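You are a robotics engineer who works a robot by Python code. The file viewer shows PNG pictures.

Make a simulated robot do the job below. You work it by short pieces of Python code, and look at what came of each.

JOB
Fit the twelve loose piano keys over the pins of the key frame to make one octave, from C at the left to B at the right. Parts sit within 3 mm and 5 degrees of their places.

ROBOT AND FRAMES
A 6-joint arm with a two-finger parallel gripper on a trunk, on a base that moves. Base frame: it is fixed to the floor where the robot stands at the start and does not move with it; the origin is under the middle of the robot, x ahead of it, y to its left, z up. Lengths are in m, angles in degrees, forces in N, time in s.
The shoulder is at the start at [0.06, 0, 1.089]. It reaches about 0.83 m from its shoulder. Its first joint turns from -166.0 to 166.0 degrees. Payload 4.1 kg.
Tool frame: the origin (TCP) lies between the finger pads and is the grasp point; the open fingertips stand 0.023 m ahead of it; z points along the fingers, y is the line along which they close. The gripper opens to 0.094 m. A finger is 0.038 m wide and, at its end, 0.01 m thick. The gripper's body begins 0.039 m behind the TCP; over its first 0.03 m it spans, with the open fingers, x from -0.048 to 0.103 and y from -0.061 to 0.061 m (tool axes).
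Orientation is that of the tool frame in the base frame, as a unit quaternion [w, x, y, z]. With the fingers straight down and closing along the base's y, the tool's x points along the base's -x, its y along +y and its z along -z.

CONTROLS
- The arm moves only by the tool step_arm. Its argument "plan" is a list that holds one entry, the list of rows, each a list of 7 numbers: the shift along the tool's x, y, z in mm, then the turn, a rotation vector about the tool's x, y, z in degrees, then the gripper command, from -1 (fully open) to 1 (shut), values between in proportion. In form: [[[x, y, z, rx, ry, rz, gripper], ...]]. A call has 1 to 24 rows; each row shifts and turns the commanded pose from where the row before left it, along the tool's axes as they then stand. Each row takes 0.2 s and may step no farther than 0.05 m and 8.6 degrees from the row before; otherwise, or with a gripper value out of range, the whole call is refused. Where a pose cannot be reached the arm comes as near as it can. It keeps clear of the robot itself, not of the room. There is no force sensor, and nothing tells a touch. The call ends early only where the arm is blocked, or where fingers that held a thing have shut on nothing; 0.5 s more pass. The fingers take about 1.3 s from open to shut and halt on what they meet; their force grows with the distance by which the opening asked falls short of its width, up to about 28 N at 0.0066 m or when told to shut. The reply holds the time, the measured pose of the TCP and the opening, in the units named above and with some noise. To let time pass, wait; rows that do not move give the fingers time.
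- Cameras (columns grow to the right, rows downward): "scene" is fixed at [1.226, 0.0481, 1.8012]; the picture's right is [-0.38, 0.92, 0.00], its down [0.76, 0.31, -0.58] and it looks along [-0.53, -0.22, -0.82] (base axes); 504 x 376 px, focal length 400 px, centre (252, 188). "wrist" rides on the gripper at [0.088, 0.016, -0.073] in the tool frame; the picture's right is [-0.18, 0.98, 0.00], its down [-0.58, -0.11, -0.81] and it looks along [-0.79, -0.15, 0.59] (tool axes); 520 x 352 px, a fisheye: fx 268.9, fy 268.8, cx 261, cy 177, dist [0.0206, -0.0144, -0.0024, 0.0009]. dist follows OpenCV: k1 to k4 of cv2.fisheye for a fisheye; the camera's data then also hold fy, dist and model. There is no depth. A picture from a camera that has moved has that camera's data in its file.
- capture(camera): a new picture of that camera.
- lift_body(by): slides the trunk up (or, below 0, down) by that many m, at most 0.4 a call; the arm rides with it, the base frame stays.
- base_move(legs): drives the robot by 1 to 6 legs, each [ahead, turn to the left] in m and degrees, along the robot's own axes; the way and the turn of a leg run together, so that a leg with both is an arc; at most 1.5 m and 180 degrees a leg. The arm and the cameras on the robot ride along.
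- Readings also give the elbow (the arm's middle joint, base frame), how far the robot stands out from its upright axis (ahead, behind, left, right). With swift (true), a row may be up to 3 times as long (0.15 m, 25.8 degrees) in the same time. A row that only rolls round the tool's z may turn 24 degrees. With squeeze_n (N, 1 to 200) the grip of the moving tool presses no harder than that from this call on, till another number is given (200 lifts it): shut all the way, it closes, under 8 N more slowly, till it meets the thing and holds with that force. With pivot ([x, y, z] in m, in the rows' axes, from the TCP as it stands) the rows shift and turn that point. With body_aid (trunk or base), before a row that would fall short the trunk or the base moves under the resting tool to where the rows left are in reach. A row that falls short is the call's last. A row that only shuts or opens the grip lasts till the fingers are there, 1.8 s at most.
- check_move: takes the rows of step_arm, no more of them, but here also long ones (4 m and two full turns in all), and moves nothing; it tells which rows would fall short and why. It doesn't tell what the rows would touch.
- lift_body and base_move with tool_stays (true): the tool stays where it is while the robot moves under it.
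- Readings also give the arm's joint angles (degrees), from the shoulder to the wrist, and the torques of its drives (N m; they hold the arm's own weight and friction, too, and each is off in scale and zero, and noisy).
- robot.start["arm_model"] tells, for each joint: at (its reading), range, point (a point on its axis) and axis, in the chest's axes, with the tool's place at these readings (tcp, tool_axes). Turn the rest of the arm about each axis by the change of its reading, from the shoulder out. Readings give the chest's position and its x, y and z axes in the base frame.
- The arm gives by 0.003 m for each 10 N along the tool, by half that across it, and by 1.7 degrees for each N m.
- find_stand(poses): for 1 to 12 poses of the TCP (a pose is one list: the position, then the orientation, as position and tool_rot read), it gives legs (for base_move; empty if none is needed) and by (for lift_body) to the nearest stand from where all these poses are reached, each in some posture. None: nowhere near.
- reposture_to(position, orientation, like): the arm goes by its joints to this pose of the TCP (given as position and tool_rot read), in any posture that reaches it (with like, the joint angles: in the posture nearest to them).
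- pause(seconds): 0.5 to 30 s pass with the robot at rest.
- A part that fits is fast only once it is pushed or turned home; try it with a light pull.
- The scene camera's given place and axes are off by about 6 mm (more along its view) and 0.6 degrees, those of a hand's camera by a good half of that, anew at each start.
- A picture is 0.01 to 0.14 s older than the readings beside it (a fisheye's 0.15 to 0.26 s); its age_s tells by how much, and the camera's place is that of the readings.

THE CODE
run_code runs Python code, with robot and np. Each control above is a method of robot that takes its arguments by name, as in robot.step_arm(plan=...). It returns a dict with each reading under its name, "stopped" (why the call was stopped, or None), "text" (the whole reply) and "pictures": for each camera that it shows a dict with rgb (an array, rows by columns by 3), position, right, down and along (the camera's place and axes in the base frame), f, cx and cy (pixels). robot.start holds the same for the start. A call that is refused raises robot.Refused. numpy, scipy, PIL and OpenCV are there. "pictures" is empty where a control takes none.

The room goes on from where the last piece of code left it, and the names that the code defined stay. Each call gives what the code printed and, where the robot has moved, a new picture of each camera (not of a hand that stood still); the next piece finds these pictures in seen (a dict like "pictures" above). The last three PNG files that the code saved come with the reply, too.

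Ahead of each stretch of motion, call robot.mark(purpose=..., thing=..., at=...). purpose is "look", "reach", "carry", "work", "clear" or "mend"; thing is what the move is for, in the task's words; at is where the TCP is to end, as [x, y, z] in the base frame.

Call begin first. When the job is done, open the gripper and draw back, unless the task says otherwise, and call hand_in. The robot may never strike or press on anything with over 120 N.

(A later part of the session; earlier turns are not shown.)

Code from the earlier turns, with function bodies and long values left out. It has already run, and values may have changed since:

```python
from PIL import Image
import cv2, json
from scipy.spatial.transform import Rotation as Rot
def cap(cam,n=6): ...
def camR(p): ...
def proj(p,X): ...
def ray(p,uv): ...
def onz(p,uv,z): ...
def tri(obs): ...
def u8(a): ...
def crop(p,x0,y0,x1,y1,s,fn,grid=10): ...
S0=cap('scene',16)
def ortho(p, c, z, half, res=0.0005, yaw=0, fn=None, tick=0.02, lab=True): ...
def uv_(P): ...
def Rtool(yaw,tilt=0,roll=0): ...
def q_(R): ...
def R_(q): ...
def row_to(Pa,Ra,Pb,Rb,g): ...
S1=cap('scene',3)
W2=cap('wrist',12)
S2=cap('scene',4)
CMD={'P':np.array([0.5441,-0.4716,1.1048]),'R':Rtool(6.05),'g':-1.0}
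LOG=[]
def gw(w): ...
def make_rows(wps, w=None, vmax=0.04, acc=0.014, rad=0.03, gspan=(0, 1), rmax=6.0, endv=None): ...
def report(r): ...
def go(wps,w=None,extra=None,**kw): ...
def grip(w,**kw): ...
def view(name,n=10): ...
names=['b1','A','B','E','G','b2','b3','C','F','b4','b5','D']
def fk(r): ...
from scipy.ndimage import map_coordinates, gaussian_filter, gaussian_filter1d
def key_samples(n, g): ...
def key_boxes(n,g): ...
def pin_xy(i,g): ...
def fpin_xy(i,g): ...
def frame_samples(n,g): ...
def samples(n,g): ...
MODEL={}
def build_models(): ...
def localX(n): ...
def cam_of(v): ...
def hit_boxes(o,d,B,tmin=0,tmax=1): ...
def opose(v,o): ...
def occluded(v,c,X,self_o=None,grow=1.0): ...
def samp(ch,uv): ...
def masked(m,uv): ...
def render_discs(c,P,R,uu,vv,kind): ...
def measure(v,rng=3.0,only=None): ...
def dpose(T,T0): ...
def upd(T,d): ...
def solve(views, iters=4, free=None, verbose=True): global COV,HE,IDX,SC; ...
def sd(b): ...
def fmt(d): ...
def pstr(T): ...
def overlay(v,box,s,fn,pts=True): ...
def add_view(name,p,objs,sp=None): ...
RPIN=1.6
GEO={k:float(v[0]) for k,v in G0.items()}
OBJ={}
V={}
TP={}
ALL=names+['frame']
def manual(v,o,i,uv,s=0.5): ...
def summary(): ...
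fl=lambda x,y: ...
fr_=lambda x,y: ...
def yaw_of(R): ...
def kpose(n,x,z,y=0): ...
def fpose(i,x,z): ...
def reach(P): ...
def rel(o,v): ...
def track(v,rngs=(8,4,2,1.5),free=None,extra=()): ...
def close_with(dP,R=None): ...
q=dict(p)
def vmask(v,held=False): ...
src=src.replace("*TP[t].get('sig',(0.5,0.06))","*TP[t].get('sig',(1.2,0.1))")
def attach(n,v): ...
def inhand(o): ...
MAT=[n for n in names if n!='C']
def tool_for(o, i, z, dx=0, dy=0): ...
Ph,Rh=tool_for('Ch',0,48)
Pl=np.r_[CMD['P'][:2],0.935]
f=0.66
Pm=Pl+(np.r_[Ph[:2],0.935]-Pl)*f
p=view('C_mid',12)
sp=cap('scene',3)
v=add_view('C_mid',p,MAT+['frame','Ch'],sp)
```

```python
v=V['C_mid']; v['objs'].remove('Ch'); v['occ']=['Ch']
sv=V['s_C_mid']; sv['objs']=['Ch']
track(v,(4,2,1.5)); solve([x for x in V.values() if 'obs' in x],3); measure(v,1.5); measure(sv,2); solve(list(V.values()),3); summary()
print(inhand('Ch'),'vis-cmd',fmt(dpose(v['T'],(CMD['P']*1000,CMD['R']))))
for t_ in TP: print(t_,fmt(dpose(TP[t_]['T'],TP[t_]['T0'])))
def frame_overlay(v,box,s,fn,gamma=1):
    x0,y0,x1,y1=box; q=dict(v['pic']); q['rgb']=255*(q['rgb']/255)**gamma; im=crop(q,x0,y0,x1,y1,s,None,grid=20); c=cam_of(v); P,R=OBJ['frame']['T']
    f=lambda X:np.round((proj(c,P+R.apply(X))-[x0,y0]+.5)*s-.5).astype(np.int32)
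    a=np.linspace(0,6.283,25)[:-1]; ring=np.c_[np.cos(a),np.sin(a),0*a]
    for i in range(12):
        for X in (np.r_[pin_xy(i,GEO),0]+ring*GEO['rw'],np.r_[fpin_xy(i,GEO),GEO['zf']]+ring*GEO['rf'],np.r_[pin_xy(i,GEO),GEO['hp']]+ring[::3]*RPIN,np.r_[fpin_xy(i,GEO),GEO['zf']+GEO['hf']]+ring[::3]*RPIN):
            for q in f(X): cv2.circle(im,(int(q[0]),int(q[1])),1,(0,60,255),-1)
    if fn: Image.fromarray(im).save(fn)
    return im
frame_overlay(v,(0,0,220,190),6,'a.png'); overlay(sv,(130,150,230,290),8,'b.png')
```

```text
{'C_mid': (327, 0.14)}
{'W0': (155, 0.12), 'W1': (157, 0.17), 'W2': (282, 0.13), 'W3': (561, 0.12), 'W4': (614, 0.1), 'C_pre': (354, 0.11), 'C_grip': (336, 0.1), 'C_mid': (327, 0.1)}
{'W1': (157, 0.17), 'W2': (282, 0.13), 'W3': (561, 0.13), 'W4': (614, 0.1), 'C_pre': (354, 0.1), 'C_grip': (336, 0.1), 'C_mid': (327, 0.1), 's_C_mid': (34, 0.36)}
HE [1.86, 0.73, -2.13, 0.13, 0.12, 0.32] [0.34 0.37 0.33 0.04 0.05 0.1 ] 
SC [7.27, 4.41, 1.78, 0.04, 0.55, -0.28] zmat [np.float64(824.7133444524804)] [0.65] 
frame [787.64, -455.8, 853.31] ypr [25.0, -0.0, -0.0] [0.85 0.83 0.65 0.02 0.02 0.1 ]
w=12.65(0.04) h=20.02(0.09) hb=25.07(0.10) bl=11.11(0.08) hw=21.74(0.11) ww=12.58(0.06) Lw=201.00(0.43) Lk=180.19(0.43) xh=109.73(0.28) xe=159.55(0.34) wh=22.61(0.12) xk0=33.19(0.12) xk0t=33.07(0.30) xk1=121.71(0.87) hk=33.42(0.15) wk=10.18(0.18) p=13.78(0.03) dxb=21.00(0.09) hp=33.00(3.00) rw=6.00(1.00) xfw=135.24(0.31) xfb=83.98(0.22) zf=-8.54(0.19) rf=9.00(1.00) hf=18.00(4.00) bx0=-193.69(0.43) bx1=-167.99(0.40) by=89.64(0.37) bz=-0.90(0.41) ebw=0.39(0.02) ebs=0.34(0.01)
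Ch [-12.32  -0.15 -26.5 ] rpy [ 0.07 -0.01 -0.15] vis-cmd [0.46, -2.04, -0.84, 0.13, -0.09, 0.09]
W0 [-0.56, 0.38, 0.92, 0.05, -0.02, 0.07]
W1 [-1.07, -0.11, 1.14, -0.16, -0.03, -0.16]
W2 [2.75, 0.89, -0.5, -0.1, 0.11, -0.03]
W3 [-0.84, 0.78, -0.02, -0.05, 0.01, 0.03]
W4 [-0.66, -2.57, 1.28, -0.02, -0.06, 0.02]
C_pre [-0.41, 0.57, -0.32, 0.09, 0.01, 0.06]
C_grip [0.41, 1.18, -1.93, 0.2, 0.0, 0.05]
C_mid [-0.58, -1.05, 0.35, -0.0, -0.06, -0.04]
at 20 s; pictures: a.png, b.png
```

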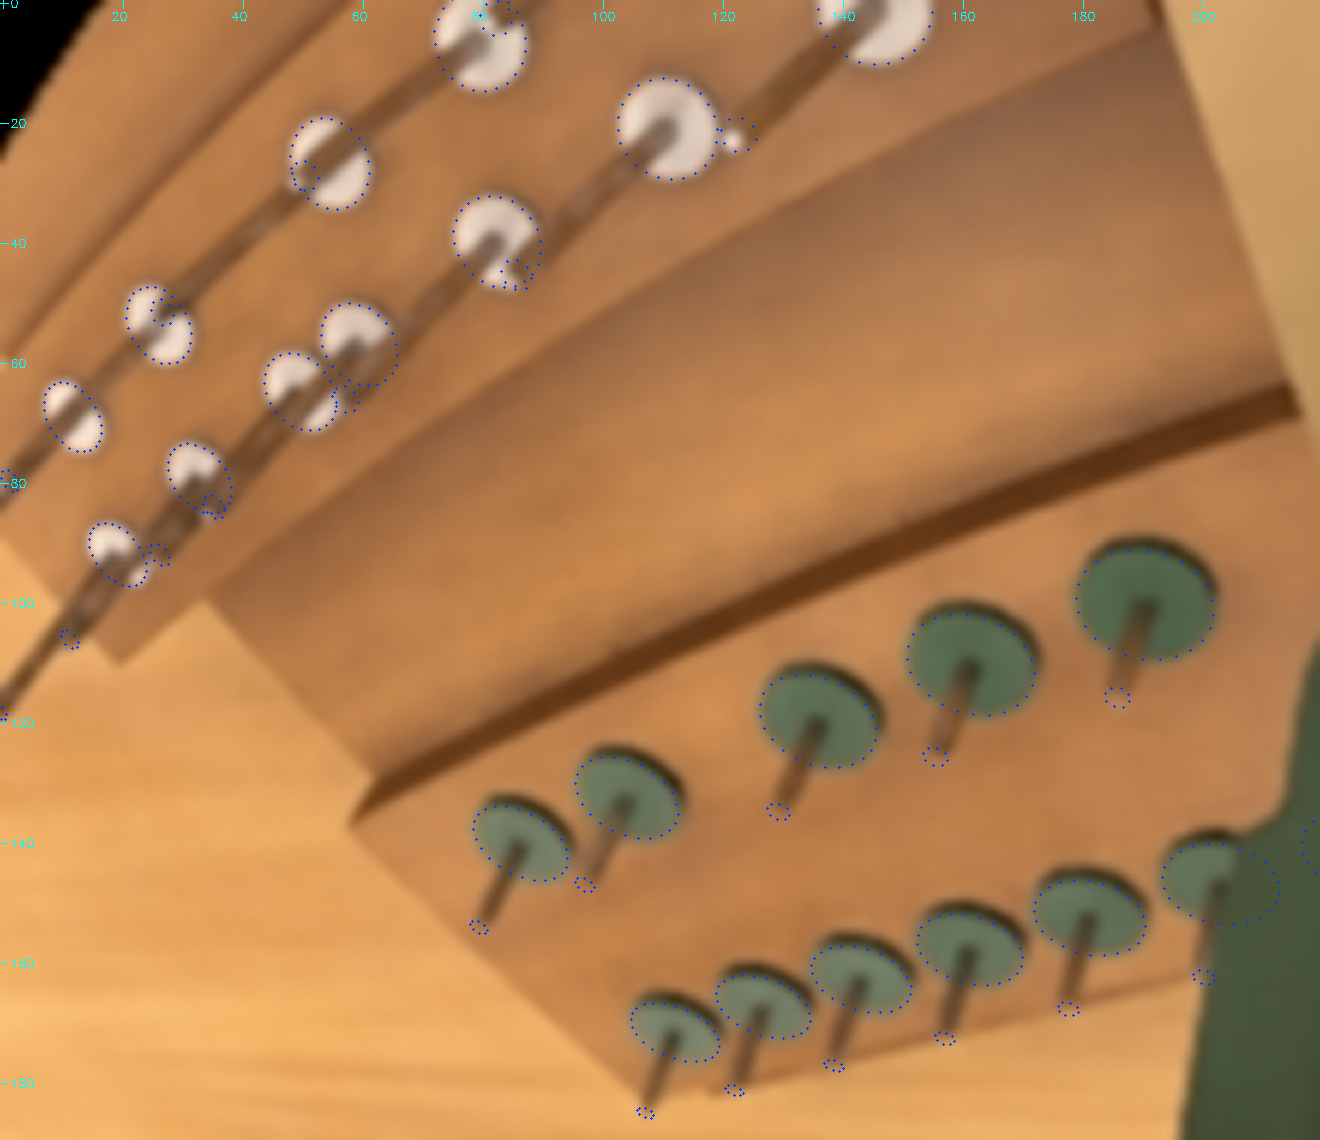

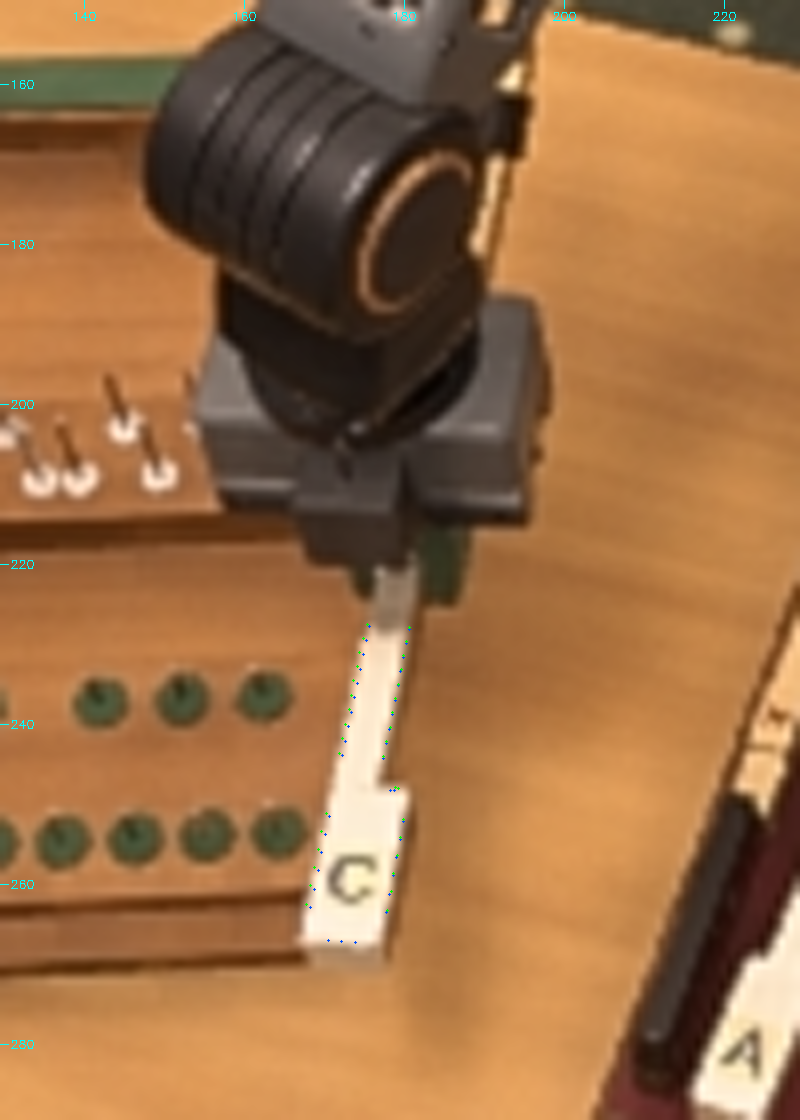

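```python
src=src.replace("    return (m&~pin).reshape(uu.shape).astype(float),pin","    side=np.zeros_like(m)\n    for dz in ((0.7,1.5) if kind=='washer' else (1,2,3)):\n        Q2=o[:2]+d[:,:2]*((z-dz-o[2])/d[:,2])[:,None]; side|=(np.linalg.norm(Q2[:,None]-C[None],axis=2)<rr).any(1)\n    return (m&~pin).reshape(uu.shape).astype(float),(side&~m&~pin).reshape(uu.shape).astype(float),pin")
src=src.replace("T,Pn,Qw=render_discs(c,P,R,uu,vv,k); sg=ss*(1.1 if wr else 0.6);","T,Sd,Pn,Qw=render_discs(c,P,R,uu,vv,k); sg=ss*(1.1 if wr else 0.6); T=T+Sd*(0.25 if k=='washer' else 0.45);")
src=src.replace("        for z in (12,17,22,27): S.append((np.r_[pin_xy(i,g),z],Z,Z,'pin'))","        for z in (12,17,22,27): S.append((np.r_[pin_xy(i,g),z],Z,Z,'pin'))")
exec(src); build_models(); V['s_C_mid']['wt']=0.3
def allv(): return [x for x in V.values() if 'obs' in x]
for v_ in V.values(): measure(v_,1.5)
solve(allv(),3); summary(); print(inhand('Ch'))
Ph,Rh=tool_for('Ch',0,39)
r=go([(Ph+[0,0,0.016],Rh),(Ph,Rh)],rad=0.015,acc=0.012,endv=0.006)
def look(name,objs,held=None,n=12,rngs=(8,4,2,1.5),scene=False):
    p=view(name,n); v=add_view(name,p,objs,cap('scene',3) if scene else None); v['cmd']=(CMD['P']*1000,CMD['R']); v['logi']=len(LOG)-1
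    if held: v['occ']=[held]
    if scene: V['s_'+name]['objs']=[held]; V['s_'+name]['wt']=0.3
    track(v,rngs); print(name,'vis-cmd',fmt(dpose(v['T'],v['cmd'])),'vis-read',fmt(dpose(v['T'],TP[name]['T0'])),'sd',sd('v:'+name)); return v
def over(o,i,v):
    P,R=opose(v,o); Pf,Rf=OBJ['frame']['T']; d=Rf.inv().apply(P-Pf)-np.r_[pin_xy(i,GEO),0]; a=(Rf.inv()*R).as_rotvec(degrees=True)
    fp=np.r_[fpin_xy(i,GEO)-pin_xy(i,GEO),0]; df=Rf.inv().apply(P+R.apply(fp)-Pf)-np.r_[fpin_xy(i,GEO),0]
    print('hole-pin',d.round(2),'rpy',a.round(2),'front',df.round(2)); return d,a
v=look('C_hov',['frame','b1','A'],'Ch',scene=True); over('Ch',0,v)
frame_overlay(v,(0,0,520,230),3,'a.png'); overlay(v,(260,20,520,210),6,'b.png')
```

```text
{'W1': (156, 0.17), 'W2': (284, 0.13), 'W3': (567, 0.12), 'W4': (615, 0.1), 'C_pre': (354, 0.11), 'C_grip': (337, 0.1), 'C_mid': (326, 0.1), 's_C_mid': (34, 0.94)}
HE [1.83, 0.73, -2.1, 0.11, 0.13, 0.34] [0.34 0.37 0.34 0.04 0.05 0.1 ] 
SC [8.32, 1.95, 2.86, 0.16, 0.56, -0.32] zmat [np.float64(824.6548438371248)] [0.65] 
frame [787.67, -455.77, 853.26] ypr [25.0, -0.0, -0.0] [0.85 0.83 0.67 0.02 0.02 0.1 ]
w=12.68(0.04) h=20.04(0.09) hb=25.10(0.10) bl=11.11(0.07) hw=21.76(0.11) ww=12.63(0.06) Lw=201.07(0.43) Lk=180.31(0.43) xh=109.80(0.28) xe=159.52(0.34) wh=22.64(0.12) xk0=33.23(0.12) xk0t=33.11(0.30) xk1=121.83(0.87) hk=33.46(0.15) wk=10.20(0.18) p=13.79(0.03) dxb=21.01(0.09) hp=33.00(3.00) rw=6.00(1.00) xfw=135.24(0.31) xfb=83.99(0.22) zf=-7.95(0.19) rf=9.00(1.00) hf=18.00(4.00) bx0=-193.70(0.43) bx1=-167.97(0.40) by=89.53(0.37) bz=-1.27(0.42) ebw=0.39(0.02) ebs=0.33(0.02)
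Ch [-12.37  -0.05 -26.46] rpy [ 0.14 -0.1  -0.03]
t 23.1 pos [0.8329, -0.5191, 0.9185] dP [ 2.   0.1 -0.2] dR [ 0.19 -0.14  0.04] gap 0.0124 stopped None 
   q [35.6, 67.5, 0.0, 42.4, -0.1, 70.0, -54.8] tq [0.33, -20.58, -0.48, -5.69, 0.05, -0.13, 0.01] chest [0.2233, -0.2143, 1.0895]
{'C_hov': (78, 0.15)}
C_hov vis-cmd [1.89, -3.35, 0.86, 0.12, -0.08, -0.18] vis-read [0.66, -2.63, 1.35, -0.02, 0.05, -0.27] sd [0.09 0.09 0.19 0.07 0.06 0.04]
hole-pin [ 0.35 -3.76 39.83] rpy [ 0.08 -0.13 -0.18] front [ 0.37 -4.18 40.14]
at 23 s; pictures: scene, wrist, a.png, b.png
```

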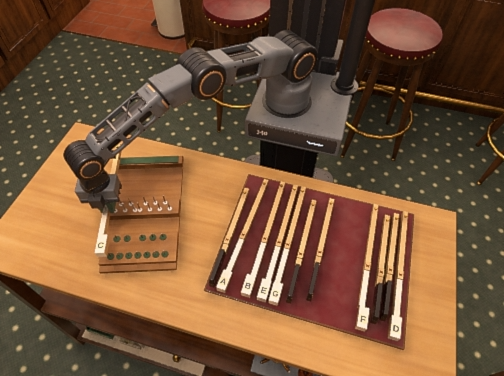

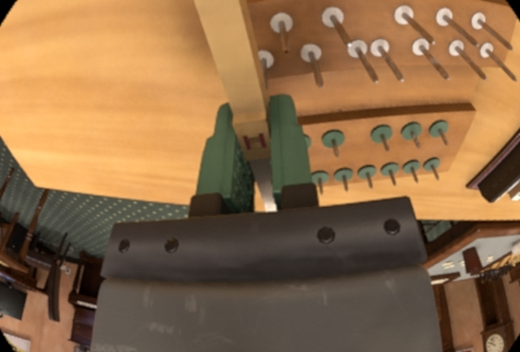

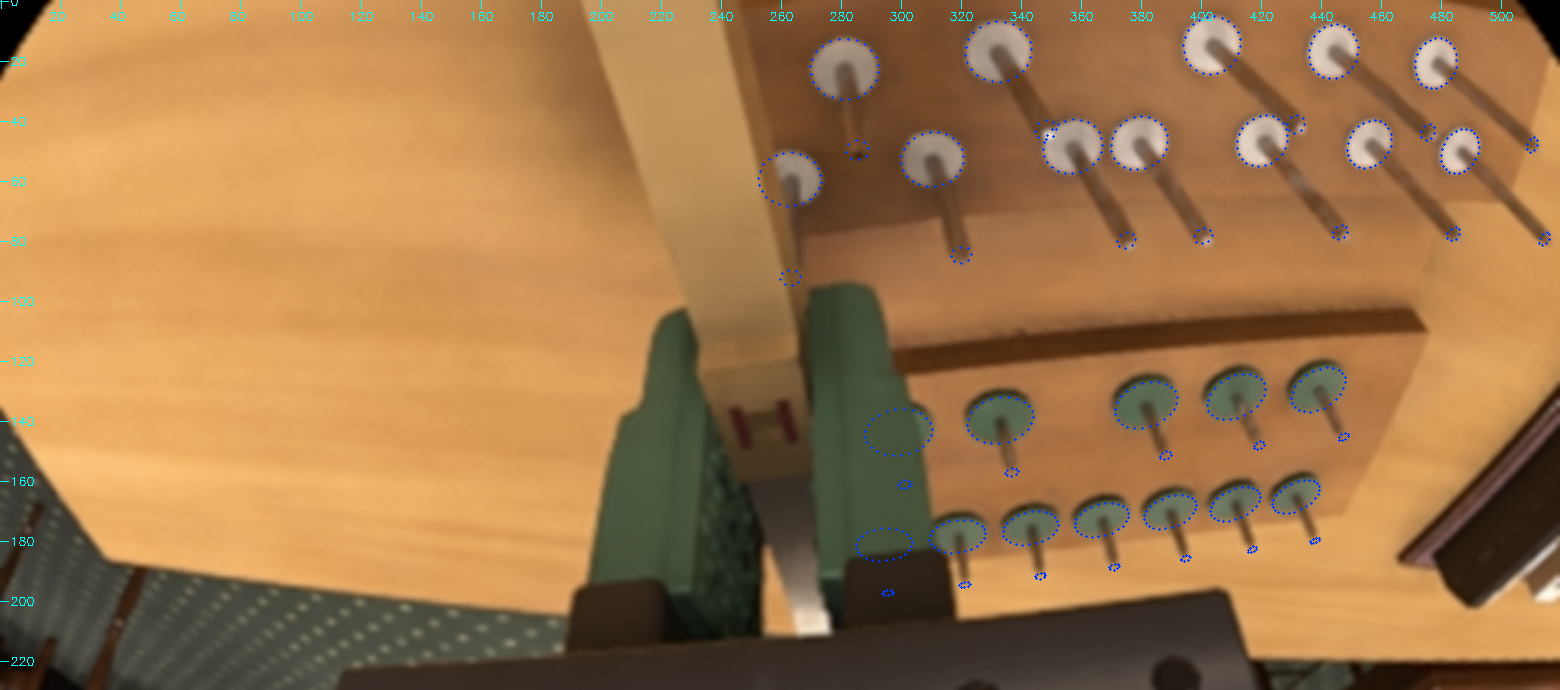

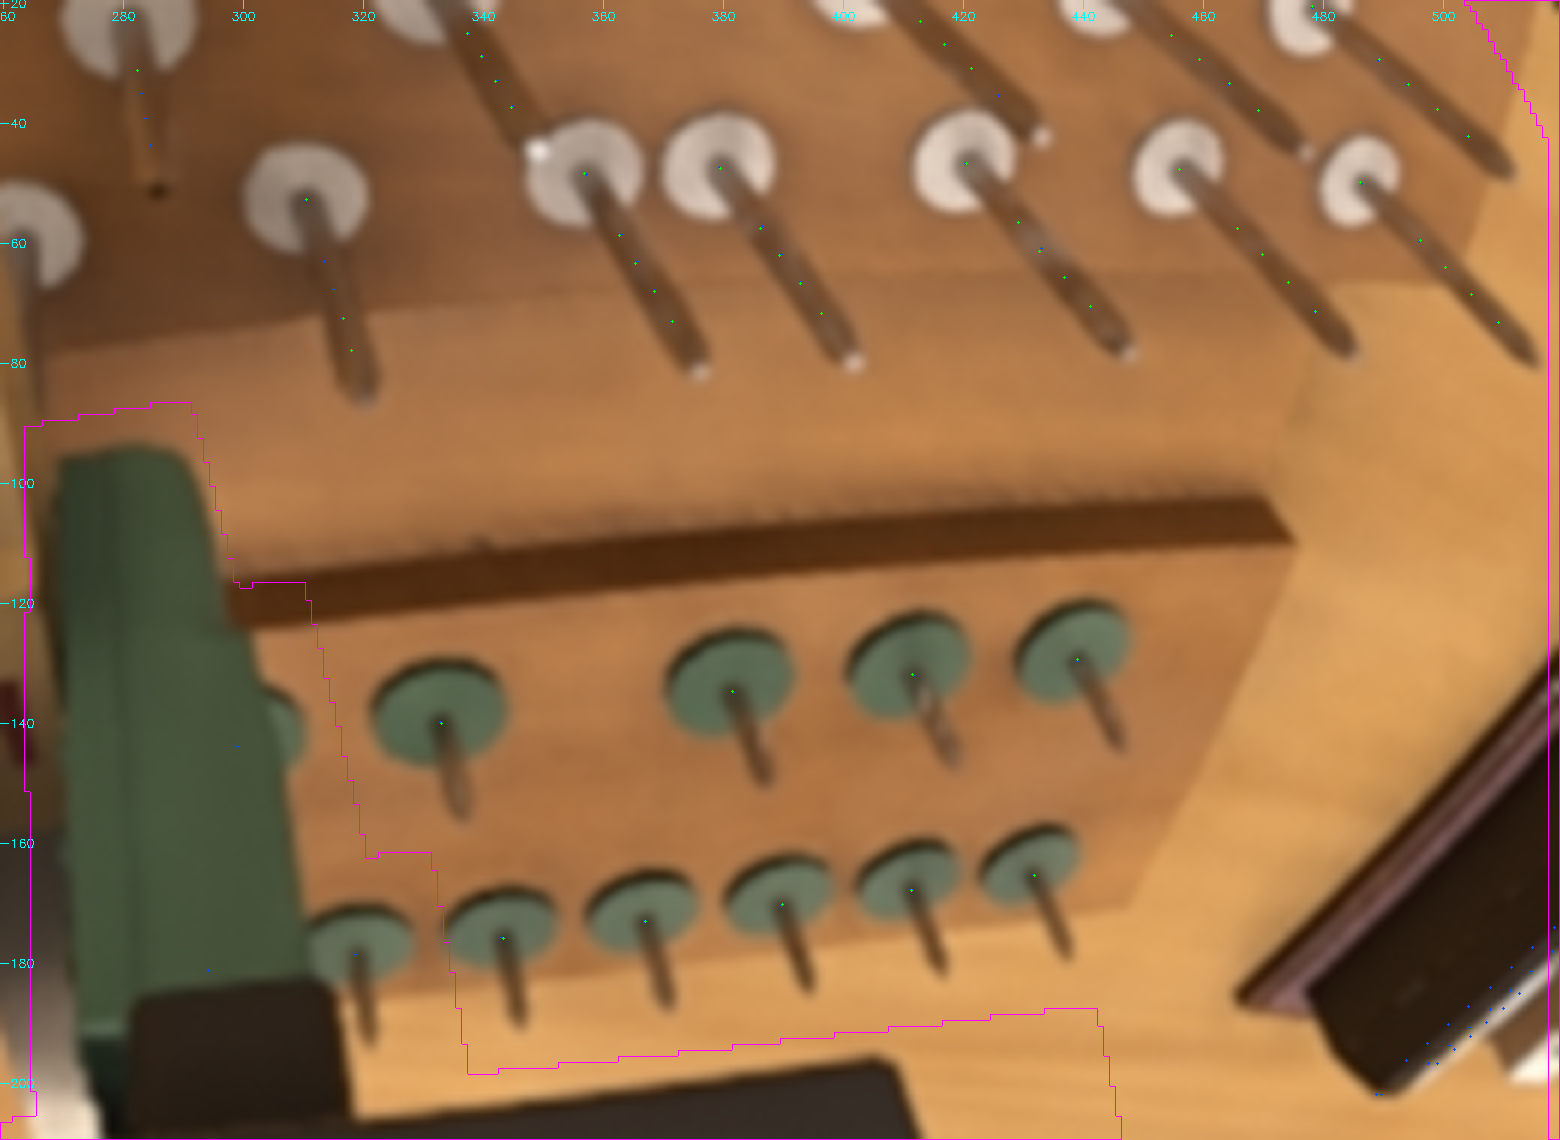

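```python
src=src.replace("    obs=v.setdefault('obs',{})","    lin=255*(im/255)**GAM; CH['luml']=0.4*lin[...,0]+0.6*lin[...,1]; CH['bluel']=lin[...,2]\n    obs=v.setdefault('obs',{})")
src=src.replace("                if k=='dark':\n","                gen=wr and k in('lum','lumn') and (OBJ[o].get('held') or OBJ[o].get('placed'))\n                if gen:\n                    prs=[samp(lin[...,j],q).mean(1) for j in range(3)]; mid=np.abs(s)<2.5\n                    gr=np.sqrt(sum((gaussian_filter1d(pr,2.5,order=1,mode='nearest')/(pr[mid].mean()+3))**2 for pr in prs))*4*100; thr=6\n                elif k=='dark':\n")
src=src.replace("                    if k in('lum','lumn','blue','blue+') and (OBJ","                    if ch in('lum','blue'):\n                        gl=sg*gaussian_filter1d(samp(CH[ch+'l'],q).mean(1),2.5,order=1,mode='nearest')*4; gr=gl*max(gr.max(),0)/max(gl.max(),1e-6)\n                    if k in('lum','lumn','blue','blue+') and (OBJ")
exec(src); build_models(); GAM=2.2
for nm in ('C_mid','C_hov'): V[nm]['objs'].append('Ch'); V[nm]['occ']=[]
for it in range(2):
    for v_ in V.values(): measure(v_,1.5)
    solve(allv(),3)
summary(); print(inhand('Ch')); over('Ch',0,V['C_hov'])
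def resid(v,o):
    L=v['obs'][o]; P,R=opose(v,o); n=OBJ[o]['n']; ii=L[:,0].astype(int); Xl=localX(n)[ii]; r=((proj(cam_of(v),P+R.apply(Xl))-L[:,1:3])*L[:,3:5]).sum(1)+L[:,6]*GEO['ebw' if v['cam']=='wrist' else 'ebs']
    return ' '.join('%s(%d,%d):%.2f'%(MODEL[n]['kind'][i][:5],x[0],x[1],e) for i,x,e in zip(ii,Xl,r))
for nm in ('C_grip','C_mid','C_hov','s_C_mid','s_C_hov'): print(nm,resid(V[nm],'Ch'))
print('pre',resid(V['C_pre'],'C'))
```

```text
{'W3': (565, 0.09), 'W4': (617, 0.08), 'C_pre': (355, 0.09), 'C_grip': (337, 0.1), 'C_mid': (348, 0.09), 's_C_mid': (34, 0.78), 'C_hov': (103, 0.19), 's_C_hov': (36, 0.33)}
{'W3': (565, 0.09), 'W4': (617, 0.08), 'C_pre': (355, 0.09), 'C_grip': (337, 0.1), 'C_mid': (349, 0.1), 's_C_mid': (34, 0.84), 'C_hov': (102, 0.16), 's_C_hov': (36, 0.2)}
HE [1.84, 0.71, -2.12, 0.12, 0.16, 0.35] [0.33 0.37 0.33 0.04 0.05 0.09] 
SC [7.1, 2.26, 1.25, 0.15, 0.56, -0.31] zmat [np.float64(824.746364277102)] [0.61] 
frame [787.32, -455.05, 853.14] ypr [25.07, -0.0, -0.0] [0.71 0.72 0.61 0.02 0.02 0.09]
w=12.64(0.04) h=19.99(0.09) hb=25.07(0.10) bl=11.24(0.07) hw=21.77(0.11) ww=12.34(0.06) Lw=201.22(0.41) Lk=180.38(0.42) xh=109.72(0.26) xe=159.23(0.32) wh=22.47(0.12) xk0=32.92(0.12) xk0t=33.00(0.30) xk1=121.41(0.78) hk=33.44(0.14) wk=10.17(0.18) p=13.76(0.02) dxb=21.00(0.07) hp=33.00(3.00) rw=6.00(1.00) xfw=134.96(0.27) xfb=83.78(0.19) zf=-7.91(0.16) rf=9.00(1.00) hf=18.00(4.00) bx0=-193.50(0.41) bx1=-167.82(0.38) by=89.45(0.36) bz=-1.22(0.41) ebw=0.04(0.02) ebs=0.16(0.01)
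Ch [-12.43  -0.02 -26.48] rpy [ 0.16  0.03 -0.12]
hole-pin [ 0.46 -3.73 39.59] rpy [ 0.1  -0.04 -0.27] front [ 0.48 -4.38 39.69]
C_grip lum(-51,6):0.29 lum(-46,6):0.22 lum(-41,6):0.22 lum(-35,6):0.36 lum(-30,6):0.25 lum(-25,6):0.22 lum(-19,6):0.23 lum(-51,-6):-0.24 lum(-46,-6):-0.22 lum(-41,-6):-0.34 lum(-35,-6):-0.35 lum(-30,-6):-0.29 lum(-25,-6):-0.17 lum(-19,-6):-0.29 lumn(-6,-6):-0.12 lumn(-2,-6):-0.32 lumn(2,-6):0.14 lumn(6,-6):-0.01 blue+(11,2):-0.19 blue(23,-6):-0.29 blue(28,-6):0.23 blue(33,-6):-0.18 blue(38,-6):-0.14 blue(43,-6):-0.20 blue(48,-6):-0.19 blue(53,-6):-0.08 hole(0,0):0.05 hole(0,0):-0.14
C_mid lum(-51,6):-0.21 lum(-46,6):-0.25 lum(-41,6):-0.06 lum(-35,6):-0.07 lum(-30,6):-0.02 lum(-25,6):0.03 lum(-19,6):-0.05 lum(-51,-6):0.14 lum(-46,-6):0.18 lum(-41,-6):0.05 lum(-35,-6):-0.10 lum(-30,-6):0.00 lumn(-6,-6):0.11 lumn(-2,-6):-0.10 lumn(2,-6):0.47 lumn(6,-6):0.30 blue(23,-6):0.33 blue(28,-6):0.18 blue(53,-6):0.16 hole(0,0):-0.04 hole(0,0):-0.30
C_hov lum(-51,6):-0.40 lum(-46,6):-0.32 lum(-41,6):-0.17 lum(-35,6):-0.12 lum(-30,6):-0.04 lum(-25,6):-0.15 lum(-19,6):-0.18 lum(-51,-6):0.21 lum(-46,-6):0.19 lum(-41,-6):0.14 lum(-35,-6):-0.03 lum(-30,-6):-0.04 lum(-25,-6):0.18 lum(-19,-6):-0.02 lumn(-6,-6):0.13 lumn(-2,-6):0.11 lumn(2,-6):0.52 lumn(6,-6):0.03 blue(23,-6):0.42 blue(28,-6):0.20 blue(48,-6):0.67 blue(53,-6):0.30 hole(0,0):0.01 hole(0,0):0.07
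s_C_mid blue(53,6):0.57 blue(58,6):0.75 blue(63,6):0.71 blue(69,6):0.52 blue(74,6):0.55 blue(79,6):0.64 blue(84,6):0.51 blue(89,6):0.61 blue(94,6):0.63 blue(99,6):0.54 blue(119,16):0.79 blue(125,16):0.58 blue(131,16):0.61 blue(137,16):0.56 blue(143,16):0.42 blue(149,16):0.62 blue(53,-6):-0.41 blue(58,-6):-0.58 blue(63,-6):-0.64 blue(69,-6):-0.45 blue(74,-6):-0.58 blue(79,-6):-0.54 blue(84,-6):-0.40 blue(89,-6):-0.57 blue(94,-6):-0.47 blue(99,-6):-0.51 blue(119,-6):-0.45 blue(125,-6):-0.56 blue(131,-6):-0.57 blue(137,-6):-0.68 blue(143,-6):-0.63 blue(149,-6):-0.60 blue(109,10):0.11 blue(109,11):0.10
s_C_hov blue(48,6):-0.07 blue(53,6):0.03 blue(58,6):0.06 blue(63,6):0.01 blue(69,6):-0.08 blue(74,6):-0.03 blue(79,6):0.04 blue(84,6):-0.12 blue(89,6):-0.19 blue(94,6):-0.02 blue(99,6):-0.13 blue(119,16):-0.19 blue(125,16):-0.02 blue(131,16):-0.26 blue(137,16):-0.34 blue(143,16):-0.22 blue(149,16):-0.23 blue(48,-6):-0.13 blue(53,-6):0.23 blue(58,-6):0.10 blue(63,-6):-0.02 blue(69,-6):0.18 blue(74,-6):0.21 blue(79,-6):0.08 blue(84,-6):0.24 blue(89,-6):0.21 blue(94,-6):0.09 blue(99,-6):0.26 blue(119,-6):0.31 blue(125,-6):0.27 blue(131,-6):0.25 blue(137,-6):0.08 blue(143,-6):0.33 blue(149,-6):0.29 blue(109,10):0.05 blue(109,11):0.01
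pre lum(-51,6):0.01 lum(-46,6):0.07 lum(-41,6):0.04 lum(-35,6):0.06 lum(-30,6):0.03 lum(-25,6):0.09 lum(-19,6):-0.01 lumn(-6,6):0.20 lumn(-2,6):-0.16 lumn(2,6):0.14 lumn(6,6):0.06 bot(-40,6):-0.15 bot(-27,6):-0.22 bot(-13,6):-0.23 bot(0,6):-0.09 bot(13,6):-0.15 lum(-51,-6):-0.09 lum(-46,-6):0.00 lum(-41,-6):-0.03 lum(-35,-6):-0.03 lum(-30,-6):-0.08 lum(-25,-6):0.01 lum(-19,-6):0.04 lumn(-6,-6):-0.04 lumn(-2,-6):0.18 lumn(2,-6):0.25 lumn(6,-6):0.15 blue+(11,-2):-0.21 blue+(11,0):-0.24 blue+(11,2):-0.05 blue(23,6):-0.24 blue(28,6):-0.23 blue(33,6):0.12 blue(38,6):0.21 blue(43,6):0.18 blue(48,6):-0.16 blue(53,6):-0.12 blue(23,-6):0.04 blue(28,-6):-0.02 blue(33,-6):0.19 blue(38,-6):-0.17 blue(43,-6):0.04 blue(48,-6):-0.07 blue(53,-6):-0.02 hole(0,0):0.05 hole(0,0):-0.68
at 23 s; pictures: none, as the robot has not moved
```

```python
def shift(a,b,box):
    x0,y0,x1,y1=box; f=lambda p:np.log(p['rgb'].mean(2)+10).astype(np.float32)
    A=f(a);B=f(b); A=A-gaussian_filter(A,4); B=B-gaussian_filter(B,4)
    M=np.array([[1,0,x0],[0,1,y0]],np.float32)
    try: cc,M=cv2.findTransformECC(A[y0:y1,x0:x1].copy(),B,M,cv2.MOTION_TRANSLATION,(3,50,1e-5),None,1)
    except cv2.error: return None
    return [round(float(x),2) for x in (M[0,2]-x0,M[1,2]-y0,cc)]
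for nm,p in (('S1',S1),('S2',S2),('mid',V['s_C_mid']['pic']),('hov',V['s_C_hov']['pic'])):
    print(nm,shift(S0,p,(10,60,70,120)),shift(S0,p,(350,280,410,345)),shift(S0,p,(210,260,290,305)))
for nm in ('W0','W1','W3','W4','C_pre','C_grip','C_mid','C_hov'):
    print(nm,[shift(W2,V[nm]['pic'],b) for b in ((114,236,134,256),(161,235,183,257),(313,223,339,247),(380,215,404,239))],shift(V['C_hov']['pic'],V[nm]['pic'],(240,129,267,153)))
```

```text
S1 [0.01, -0.0, 1.0] [0.01, 0.0, 1.0] [0.0, 0.0, 1.0]
S2 [-0.0, -0.0, 1.0] [0.01, 0.0, 1.0] [0.0, -0.0, 1.0]
mid [-0.0, -0.0, 1.0] [0.02, -0.0, 1.0] [-0.0, 0.0, 1.0]
hov [0.0, -0.0, 1.0] [0.02, 0.01, 1.0] [-0.0, -0.0, 1.0]
W0 [[-0.08, -0.06, 0.99], [0.01, -0.0, 0.99], [-0.05, -0.06, 0.99], [-0.06, -0.0, 0.98]] None
W1 [[0.01, -0.02, 1.0], [0.01, -0.05, 1.0], [-0.02, -0.03, 0.99], [-0.02, -0.03, 1.0]] None
W3 [[-0.11, -0.06, 0.98], [-0.04, 0.25, 0.95], [-0.05, -0.02, 0.98], [-0.12, -0.01, 0.97]] None
W4 [[-0.13, 0.03, 0.97], [-0.01, 0.29, 0.95], [-0.12, -0.05, 0.97], [-0.17, 0.02, 0.97]] None
C_pre [[-0.05, 0.1, 0.92], [-0.06, 0.04, 0.96], [-0.17, -0.08, 0.94], [-0.22, -0.02, 0.94]] None
C_grip [[-0.06, 0.05, 0.92], [-0.06, -0.07, 0.97], [-0.19, -0.06, 0.94], [-0.23, -0.08, 0.94]] [-0.21, -0.03, 0.93]
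C_mid [[-0.05, -0.03, 0.98], [0.08, 0.2, 0.95], [-0.06, -0.04, 0.96], [-0.07, -0.02, 0.98]] [0.05, 0.07, 0.97]
C_hov [[-0.09, 0.14, 0.97], [0.1, 0.27, 0.94], [0.01, -0.09, 0.96], [-0.04, 0.05, 0.98]] [0.0, 0.0, 1.0]
at 23 s; pictures: none, as the robot has not moved
```

```python
p=cap('wrist',4); print('again',shift(V['C_hov']['pic'],p,(300,5,450,90)),p['age_s'])
r=robot.pause(seconds=0.5); report(r)
v=look('C_hov2',['frame'],'Ch',scene=True); over('Ch',0,v); print(shift(V['C_hov']['pic'],v['pic'],(300,5,450,90)))
```

```text
again [-0.0, -0.0, 1.0] 0.222
t 23.6 pos [0.8329, -0.519, 0.9185] dP [ 2.   0.2 -0.2] dR [ 0.19 -0.14  0.04] gap 0.0124 stopped None 
   q [35.6, 67.5, 0.0, 42.4, -0.1, 70.0, -54.7] tq [0.42, -20.64, -0.32, -6.29, -0.07, -0.02, -0.02] chest [0.2233, -0.2142, 1.0895]
{'C_hov2': (78, 0.11)}
C_hov2 vis-cmd [1.09, -3.11, -0.48, 0.15, -0.13, 0.31] vis-read [-0.14, -2.47, 0.03, -0.0, -0.02, 0.23] sd [0.09 0.09 0.19 0.07 0.06 0.04]
hole-pin [-0.39 -4.23 38.59] rpy [ 0.1  -0.06  0.15] front [-0.4  -3.86 38.75]
[1.33, 2.86, 0.94]
at 24 s; pictures: scene, wrist
```

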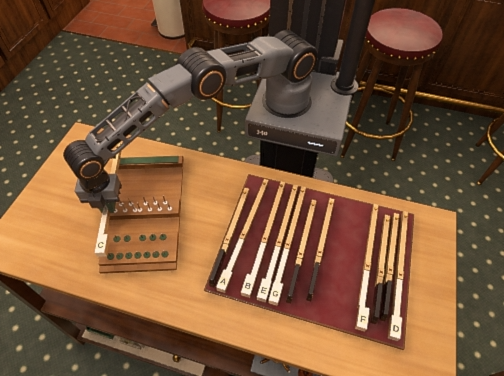

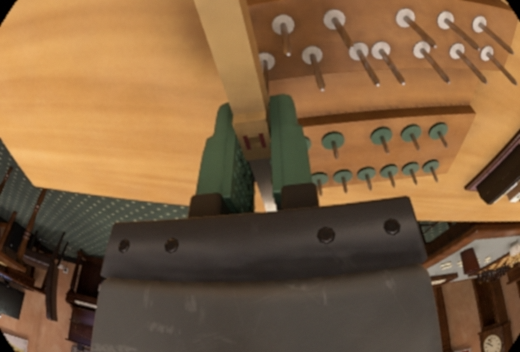

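```python
for t_ in ('W1','W2','W3','W4','C_pre','C_mid','C_hov'): TP[t_]['sig']=(4,[0.15,0.15,0.5])
V.pop('s_C_mid'); V.pop('s_C_hov')
V['C_hov2']['objs'].append('Ch'); V['C_hov2']['occ']=[]
for it in range(2):
    for nm in ('C_hov2','s_C_hov2'): measure(V[nm],1.5)
    solve(allv(),3)
summary(); print(inhand('Ch'))
for t_ in TP: print(t_,fmt(dpose(TP[t_]['T'],TP[t_]['T0'])))
print(resid(V['s_C_hov2'],'Ch'))
d,a=over('Ch',0,V['C_hov2'])
def settle():
    r=robot.pause(seconds=0.5); report(r); return r
def target_cmd(o,i,v,z,dx=0,dy=0,rot=True):
    # commanded pose that, with the present offset between command and true pose, puts the key at its place
    Pt,Rt=tool_for(o,i,z,dx,dy); Pc,Rc=v['cmd']
    if not rot:
        Pk=Pt*1000+Rt.apply(OBJ[o]['T'][0]); Rt=v['T'][1]; Pt=(Pk-Rt.apply(OBJ[o]['T'][0]))/1000
    return (Pt*1000+Pc-v['T'][0])/1000,Rt*v['T'][1].inv()*Rc
```

```text
{'W3': (565, 0.09), 'W4': (617, 0.08), 'C_pre': (355, 0.09), 'C_grip': (337, 0.1), 'C_mid': (349, 0.09), 'C_hov': (102, 0.13), 'C_hov2': (102, 0.12), 's_C_hov2': (36, 0.14)}
{'W3': (565, 0.09), 'W4': (617, 0.08), 'C_pre': (355, 0.09), 'C_grip': (337, 0.1), 'C_mid': (349, 0.09), 'C_hov': (102, 0.13), 'C_hov2': (102, 0.11), 's_C_hov2': (36, 0.15)}
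HE [1.77, 0.67, -2.02, 0.11, 0.15, 0.15] [0.33 0.37 0.34 0.05 0.05 0.12] 
SC [3.9, 2.3, -0.43, 0.2, 0.51, -0.19] zmat [np.float64(825.6979734492785)] [0.84] 
frame [787.4, -453.51, 853.91] ypr [25.1, -0.0, -0.0] [0.92 0.94 0.83 0.02 0.02 0.11]
w=12.61(0.04) h=19.94(0.09) hb=25.00(0.10) bl=11.21(0.07) hw=21.71(0.11) ww=12.30(0.06) Lw=200.38(0.49) Lk=179.67(0.48) xh=109.38(0.30) xe=158.77(0.37) wh=22.41(0.13) xk0=32.83(0.13) xk0t=32.90(0.30) xk1=121.05(0.79) hk=33.35(0.15) wk=10.14(0.18) p=13.72(0.03) dxb=20.96(0.06) hp=33.00(3.00) rw=6.00(1.00) xfw=134.83(0.31) xfb=83.68(0.21) zf=-8.04(0.16) rf=9.00(1.00) hf=18.00(4.00) bx0=-192.87(0.48) bx1=-167.24(0.44) by=89.11(0.39) bz=-1.22(0.43) ebw=0.04(0.02) ebs=0.16(0.01)
Ch [-12.47   0.28 -26.32] rpy [0.2  0.09 0.08]
W0 [1.12, 0.34, 0.92, 0.04, 0.02, -0.01]
W1 [0.11, 2.21, 0.81, -0.26, -0.03, -0.33]
W2 [4.11, 2.4, -0.99, -0.11, 0.16, -0.08]
W3 [-0.62, 0.71, -0.15, 0.01, 0.04, -0.02]
W4 [-1.55, -3.25, 1.82, -0.02, -0.06, -0.05]
C_pre [-1.44, -0.08, 0.47, 0.07, -0.01, -0.01]
C_grip [-0.61, 0.55, -1.13, 0.17, -0.01, -0.02]
C_mid [-0.88, 0.53, 0.37, -0.0, -0.1, -0.1]
C_hov [0.54, -0.21, 1.53, -0.05, -0.0, -0.47]
C_hov2 [0.07, -0.95, 0.44, -0.01, -0.02, 0.05]
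blue(48,6):0.05 blue(53,6):0.09 blue(58,6):0.21 blue(63,6):0.20 blue(68,6):0.09 blue(73,6):0.14 blue(78,6):0.24 blue(83,6):0.11 blue(88,6):0.07 blue(93,6):0.26 blue(98,6):0.13 blue(119,16):0.10 blue(125,16):0.29 blue(131,16):0.09 blue(137,16):-0.01 blue(142,16):0.11 blue(148,16):0.12 blue(48,-6):-0.27 blue(53,-6):0.15 blue(58,-6):0.05 blue(63,-6):-0.12 blue(68,-6):0.02 blue(73,-6):0.01 blue(78,-6):-0.13 blue(83,-6):0.02 blue(88,-6):-0.01 blue(93,-6):-0.15 blue(98,-6):0.01 blue(119,-6):-0.05 blue(125,-6):-0.07 blue(131,-6):-0.09 blue(137,-6):-0.29 blue(142,-6):-0.05 blue(148,-6):-0.10 blue(109,10):-0.24 blue(109,11):-0.28
hole-pin [-0.36 -4.22 38.38] rpy [0.13 0.   0.14] front [-0.37 -3.89 38.39]
at 24 s; pictures: none, as the robot has not moved
```

```python
P,R=target_cmd('Ch',0,V['C_hov2'],35.5)
go([(P,R)],acc=0.005); settle()
v=look('C_hov3',['frame'],'Ch',rngs=(4,2,1.5)); over('Ch',0,v)
frame_overlay(v,(180,0,400,200),6,'a.png');
```

```text
t 24.4 pos [0.8311, -0.5158, 0.9157] dP [ 1.7 -0.6 -0.1] dR [ 0.3  -0.08  0.18] gap 0.0124 stopped None 
   q [35.3, 66.8, 0.0, 44.3, -0.1, 68.8, -54.4] tq [0.32, -20.57, -0.27, -5.97, -0.09, 0.03, -0.01] chest [0.2232, -0.2142, 1.0895]
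t 24.9 pos [0.8313, -0.516, 0.9158] dP [ 1.9 -0.8 -0. ] dR [ 0.3  -0.08  0.18] gap 0.0124 stopped None 
   q [35.4, 66.8, 0.0, 44.3, -0.1, 68.9, -54.5] tq [0.24, -20.95, -0.49, -5.98, -0.07, -0.03, 0.01] chest [0.2233, -0.2142, 1.0895]
{'C_hov3': (76, 0.13)}
C_hov3 vis-cmd [1.83, -1.26, -0.27, 0.24, -0.09, 0.28] vis-read [-0.14, -0.46, 0.09, -0.04, -0.05, 0.05] sd [0.09 0.09 0.18 0.07 0.06 0.04]
hole-pin [ 0.63  0.09 35.3 ] rpy [0.12 0.   0.15] front [ 0.62  0.45 35.3 ]
at 25 s; pictures: scene, wrist, a.png
```

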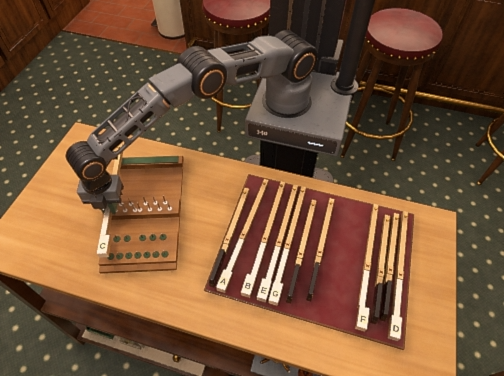

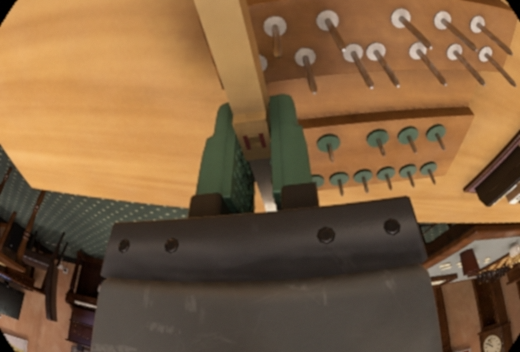

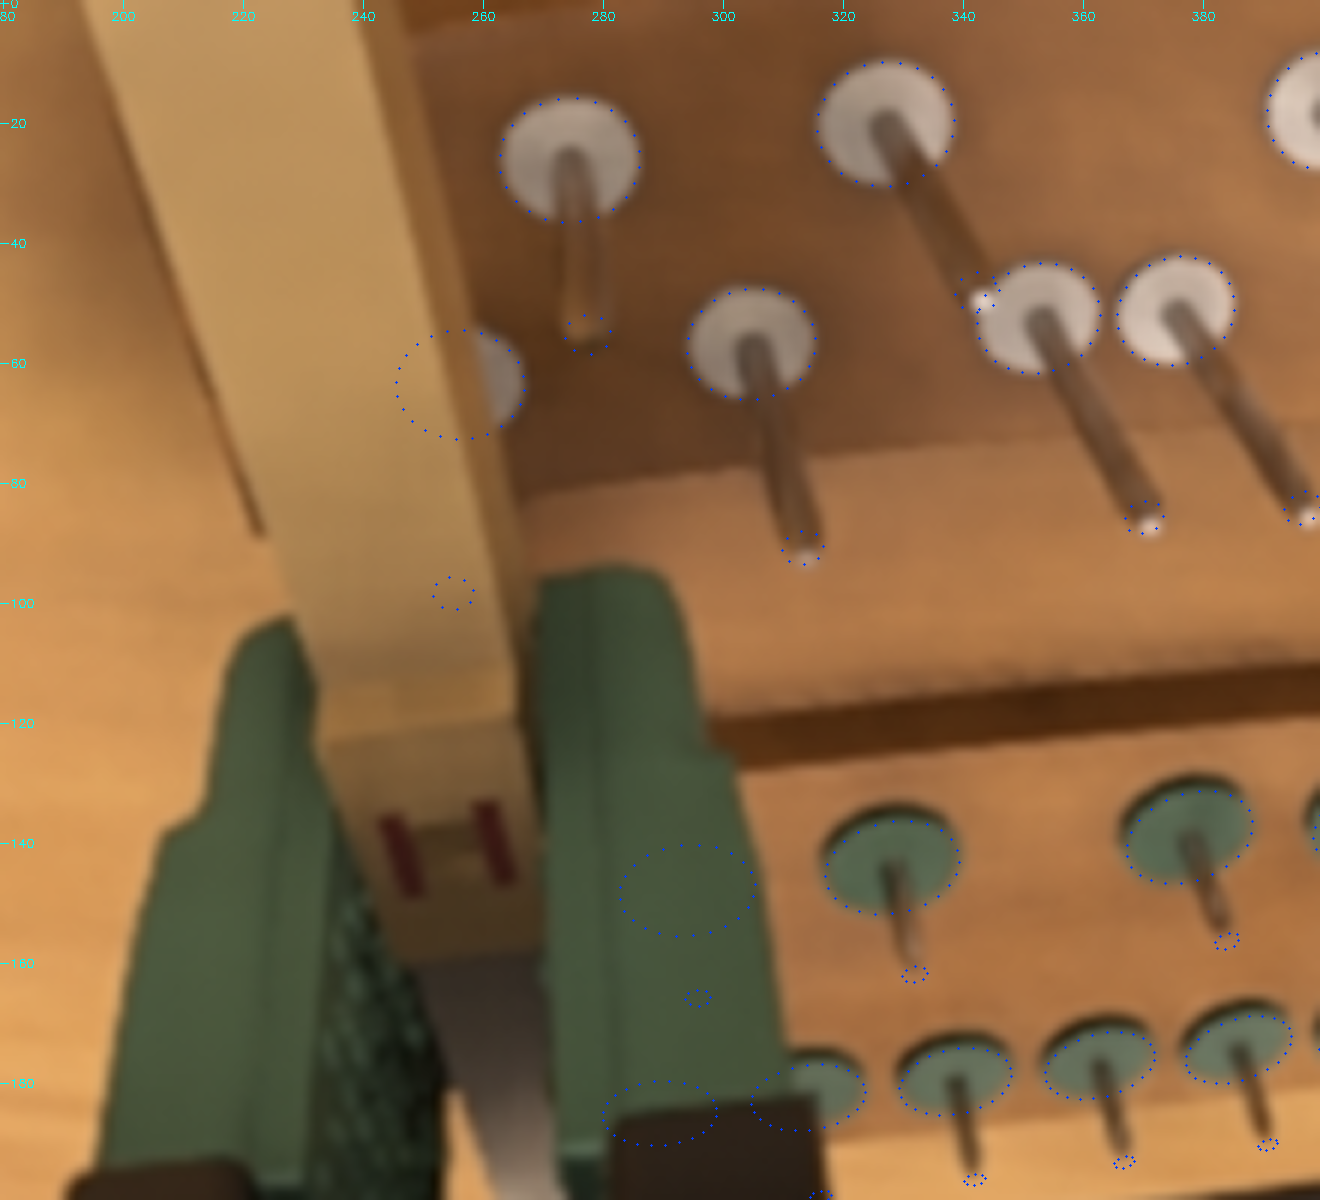

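```python
def hand_shift(o,v):
    # pose of the held key as seen in this view alone, against its stored pose
    T=OBJ[o]['T']; OBJ['tmp']=dict(OBJ[o],prior=(T,[1,0.3,1.5],[0.3,2,0.5])); vv=dict(v,objs=['tmp'],occ=[],obs={})
    for rng in (3,1.5):
        measure(vv,rng); solve([vv],3,free={'o:tmp'},verbose=False)
    d=dpose(OBJ['tmp']['T'],T); d=np.r_[Rtool(0).apply(d[:3]),Rtool(0).apply(d[3:])]; print('key shift in hand',fmt(d),'n',len(vv['obs']['tmp'])); return d
v=V['C_hov3']
P1,R1=target_cmd('Ch',0,v,33,dx=0.2); P,R=target_cmd('Ch',0,v,26,dx=0.1)
go([(P1,R1),(P,R)],acc=0.003,vmax=0.003,rad=0.001); settle()
v=look('C_in1',['frame'],'Ch',rngs=(8,4,2,1.5)); over('Ch',0,v); hand_shift('Ch',v);
```

```text
t 25.9 pos [0.8292, -0.5156, 0.9054] dP [ 0.2 -0.2 -1.1] dR [ 0.3  -0.06 -0.14] gap 0.0124 stopped None 
   q [35.4, 67.3, 0.0, 44.8, -0.1, 67.7, -54.0] tq [-0.17, -20.16, -0.39, -6.11, -0.06, -0.03, 0.01] chest [0.2233, -0.2142, 1.0895]
t 26.4 pos [0.8292, -0.5155, 0.9052] dP [ 0.2 -0.1 -1.3] dR [ 0.3  -0.06 -0.14] gap 0.0124 stopped None 
   q [35.4, 67.4, 0.0, 44.8, -0.1, 67.7, -54.0] tq [0.28, -20.24, -0.73, -6.12, -0.03, -0.01, 0.01] chest [0.2233, -0.2142, 1.0895]
{'C_in1': (76, 0.13)}
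C_in1 vis-cmd [1.69, -0.8, -0.15, 0.33, -0.08, -0.06] vis-read [0.4, -0.45, 1.28, 0.01, -0.01, 0.03] sd [0.08 0.08 0.17 0.07 0.05 0.03]
hole-pin [ 0.18  0.59 26.12] rpy [ 0.08 -0.03 -0.34] front [ 0.21 -0.23 26.19]
key shift in hand [-0.03, -0.01, -0.25, 0.03, 0.58, -0.14] n 24
at 26 s; pictures: scene, wrist
```

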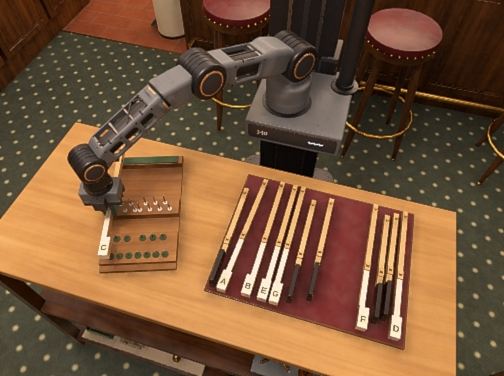

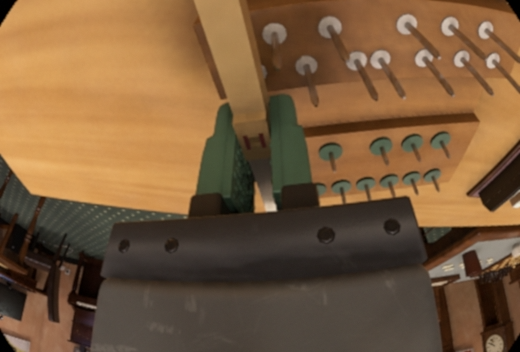

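```python
P,R=target_cmd('Ch',0,v,12.5,dy=0.25,rot=False); R=Rot.from_euler('z',0.1,degrees=True)*R
go([(P,R)],acc=0.004,vmax=0.005); settle()
v=look('C_in2',['frame'],'Ch',rngs=(8,4,2,1.5),scene=True); over('Ch',0,v); hand_shift('Ch',v);
measure(V['s_C_in2'],1.5); print(resid(V['s_C_in2'],'Ch'))
frame_overlay(v,(180,0,400,200),5,'a.png',0.7);
```

```text
t 27.5 pos [0.8305, -0.5153, 0.8923] dP [ 1.5  0.5 -0.6] dR [ 0.3  -0.05 -0.24] gap 0.0124 stopped None 
   q [35.4, 68.8, 0.0, 44.5, -0.1, 66.6, -54.0] tq [0.29, -20.27, -0.55, -6.3, -0.08, -0.09, 0.03] chest [0.2234, -0.2142, 1.0895]
t 28.0 pos [0.8304, -0.5152, 0.8924] dP [ 1.4  0.6 -0.5] dR [ 0.3  -0.05 -0.24] gap 0.0124 stopped None 
   q [35.4, 68.8, 0.0, 44.5, -0.1, 66.6, -54.0] tq [0.45, -20.77, -0.33, -6.15, -0.04, 0.0, 0.02] chest [0.2233, -0.2142, 1.0895]
{'C_in2': (57, 0.14)}
C_in2 vis-cmd [1.91, -0.56, -0.1, 0.28, -0.06, -0.18] vis-read [0.12, -0.71, 0.91, 0.05, -0.07, 0.04] sd [0.09 0.08 0.18 0.07 0.07 0.05]
hole-pin [ 0.29  0.37 12.55] rpy [ 0.05  0.01 -0.36] front [ 0.31 -0.49 12.54]
key shift in hand [-0.1, 0.0, -0.04, -0.04, 0.21, -0.08] n 25
blue(53,6):0.17 blue(58,6):0.00 blue(63,6):-0.11 blue(68,6):0.11 blue(73,6):0.07 blue(78,6):-0.01 blue(83,6):0.14 blue(88,6):0.08 blue(93,6):-0.00 blue(98,6):0.20 blue(119,16):0.10 blue(125,16):0.02 blue(131,16):0.19 blue(137,16):-0.01 blue(142,16):-0.09 blue(148,16):0.10 blue(53,-6):-0.15 blue(58,-6):0.01 blue(63,-6):0.23 blue(68,-6):0.07 blue(73,-6):-0.01 blue(78,-6):0.15 blue(83,-6):0.00 blue(88,-6):-0.03 blue(93,-6):0.13 blue(98,-6):-0.02 blue(119,-6):0.03 blue(125,-6):0.10 blue(131,-6):-0.15 blue(137,-6):-0.12 blue(142,-6):-0.21 blue(148,-6):0.03 blue(109,10):-0.23 blue(109,11):-0.27
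at 28 s; pictures: scene, wrist, a.png
```

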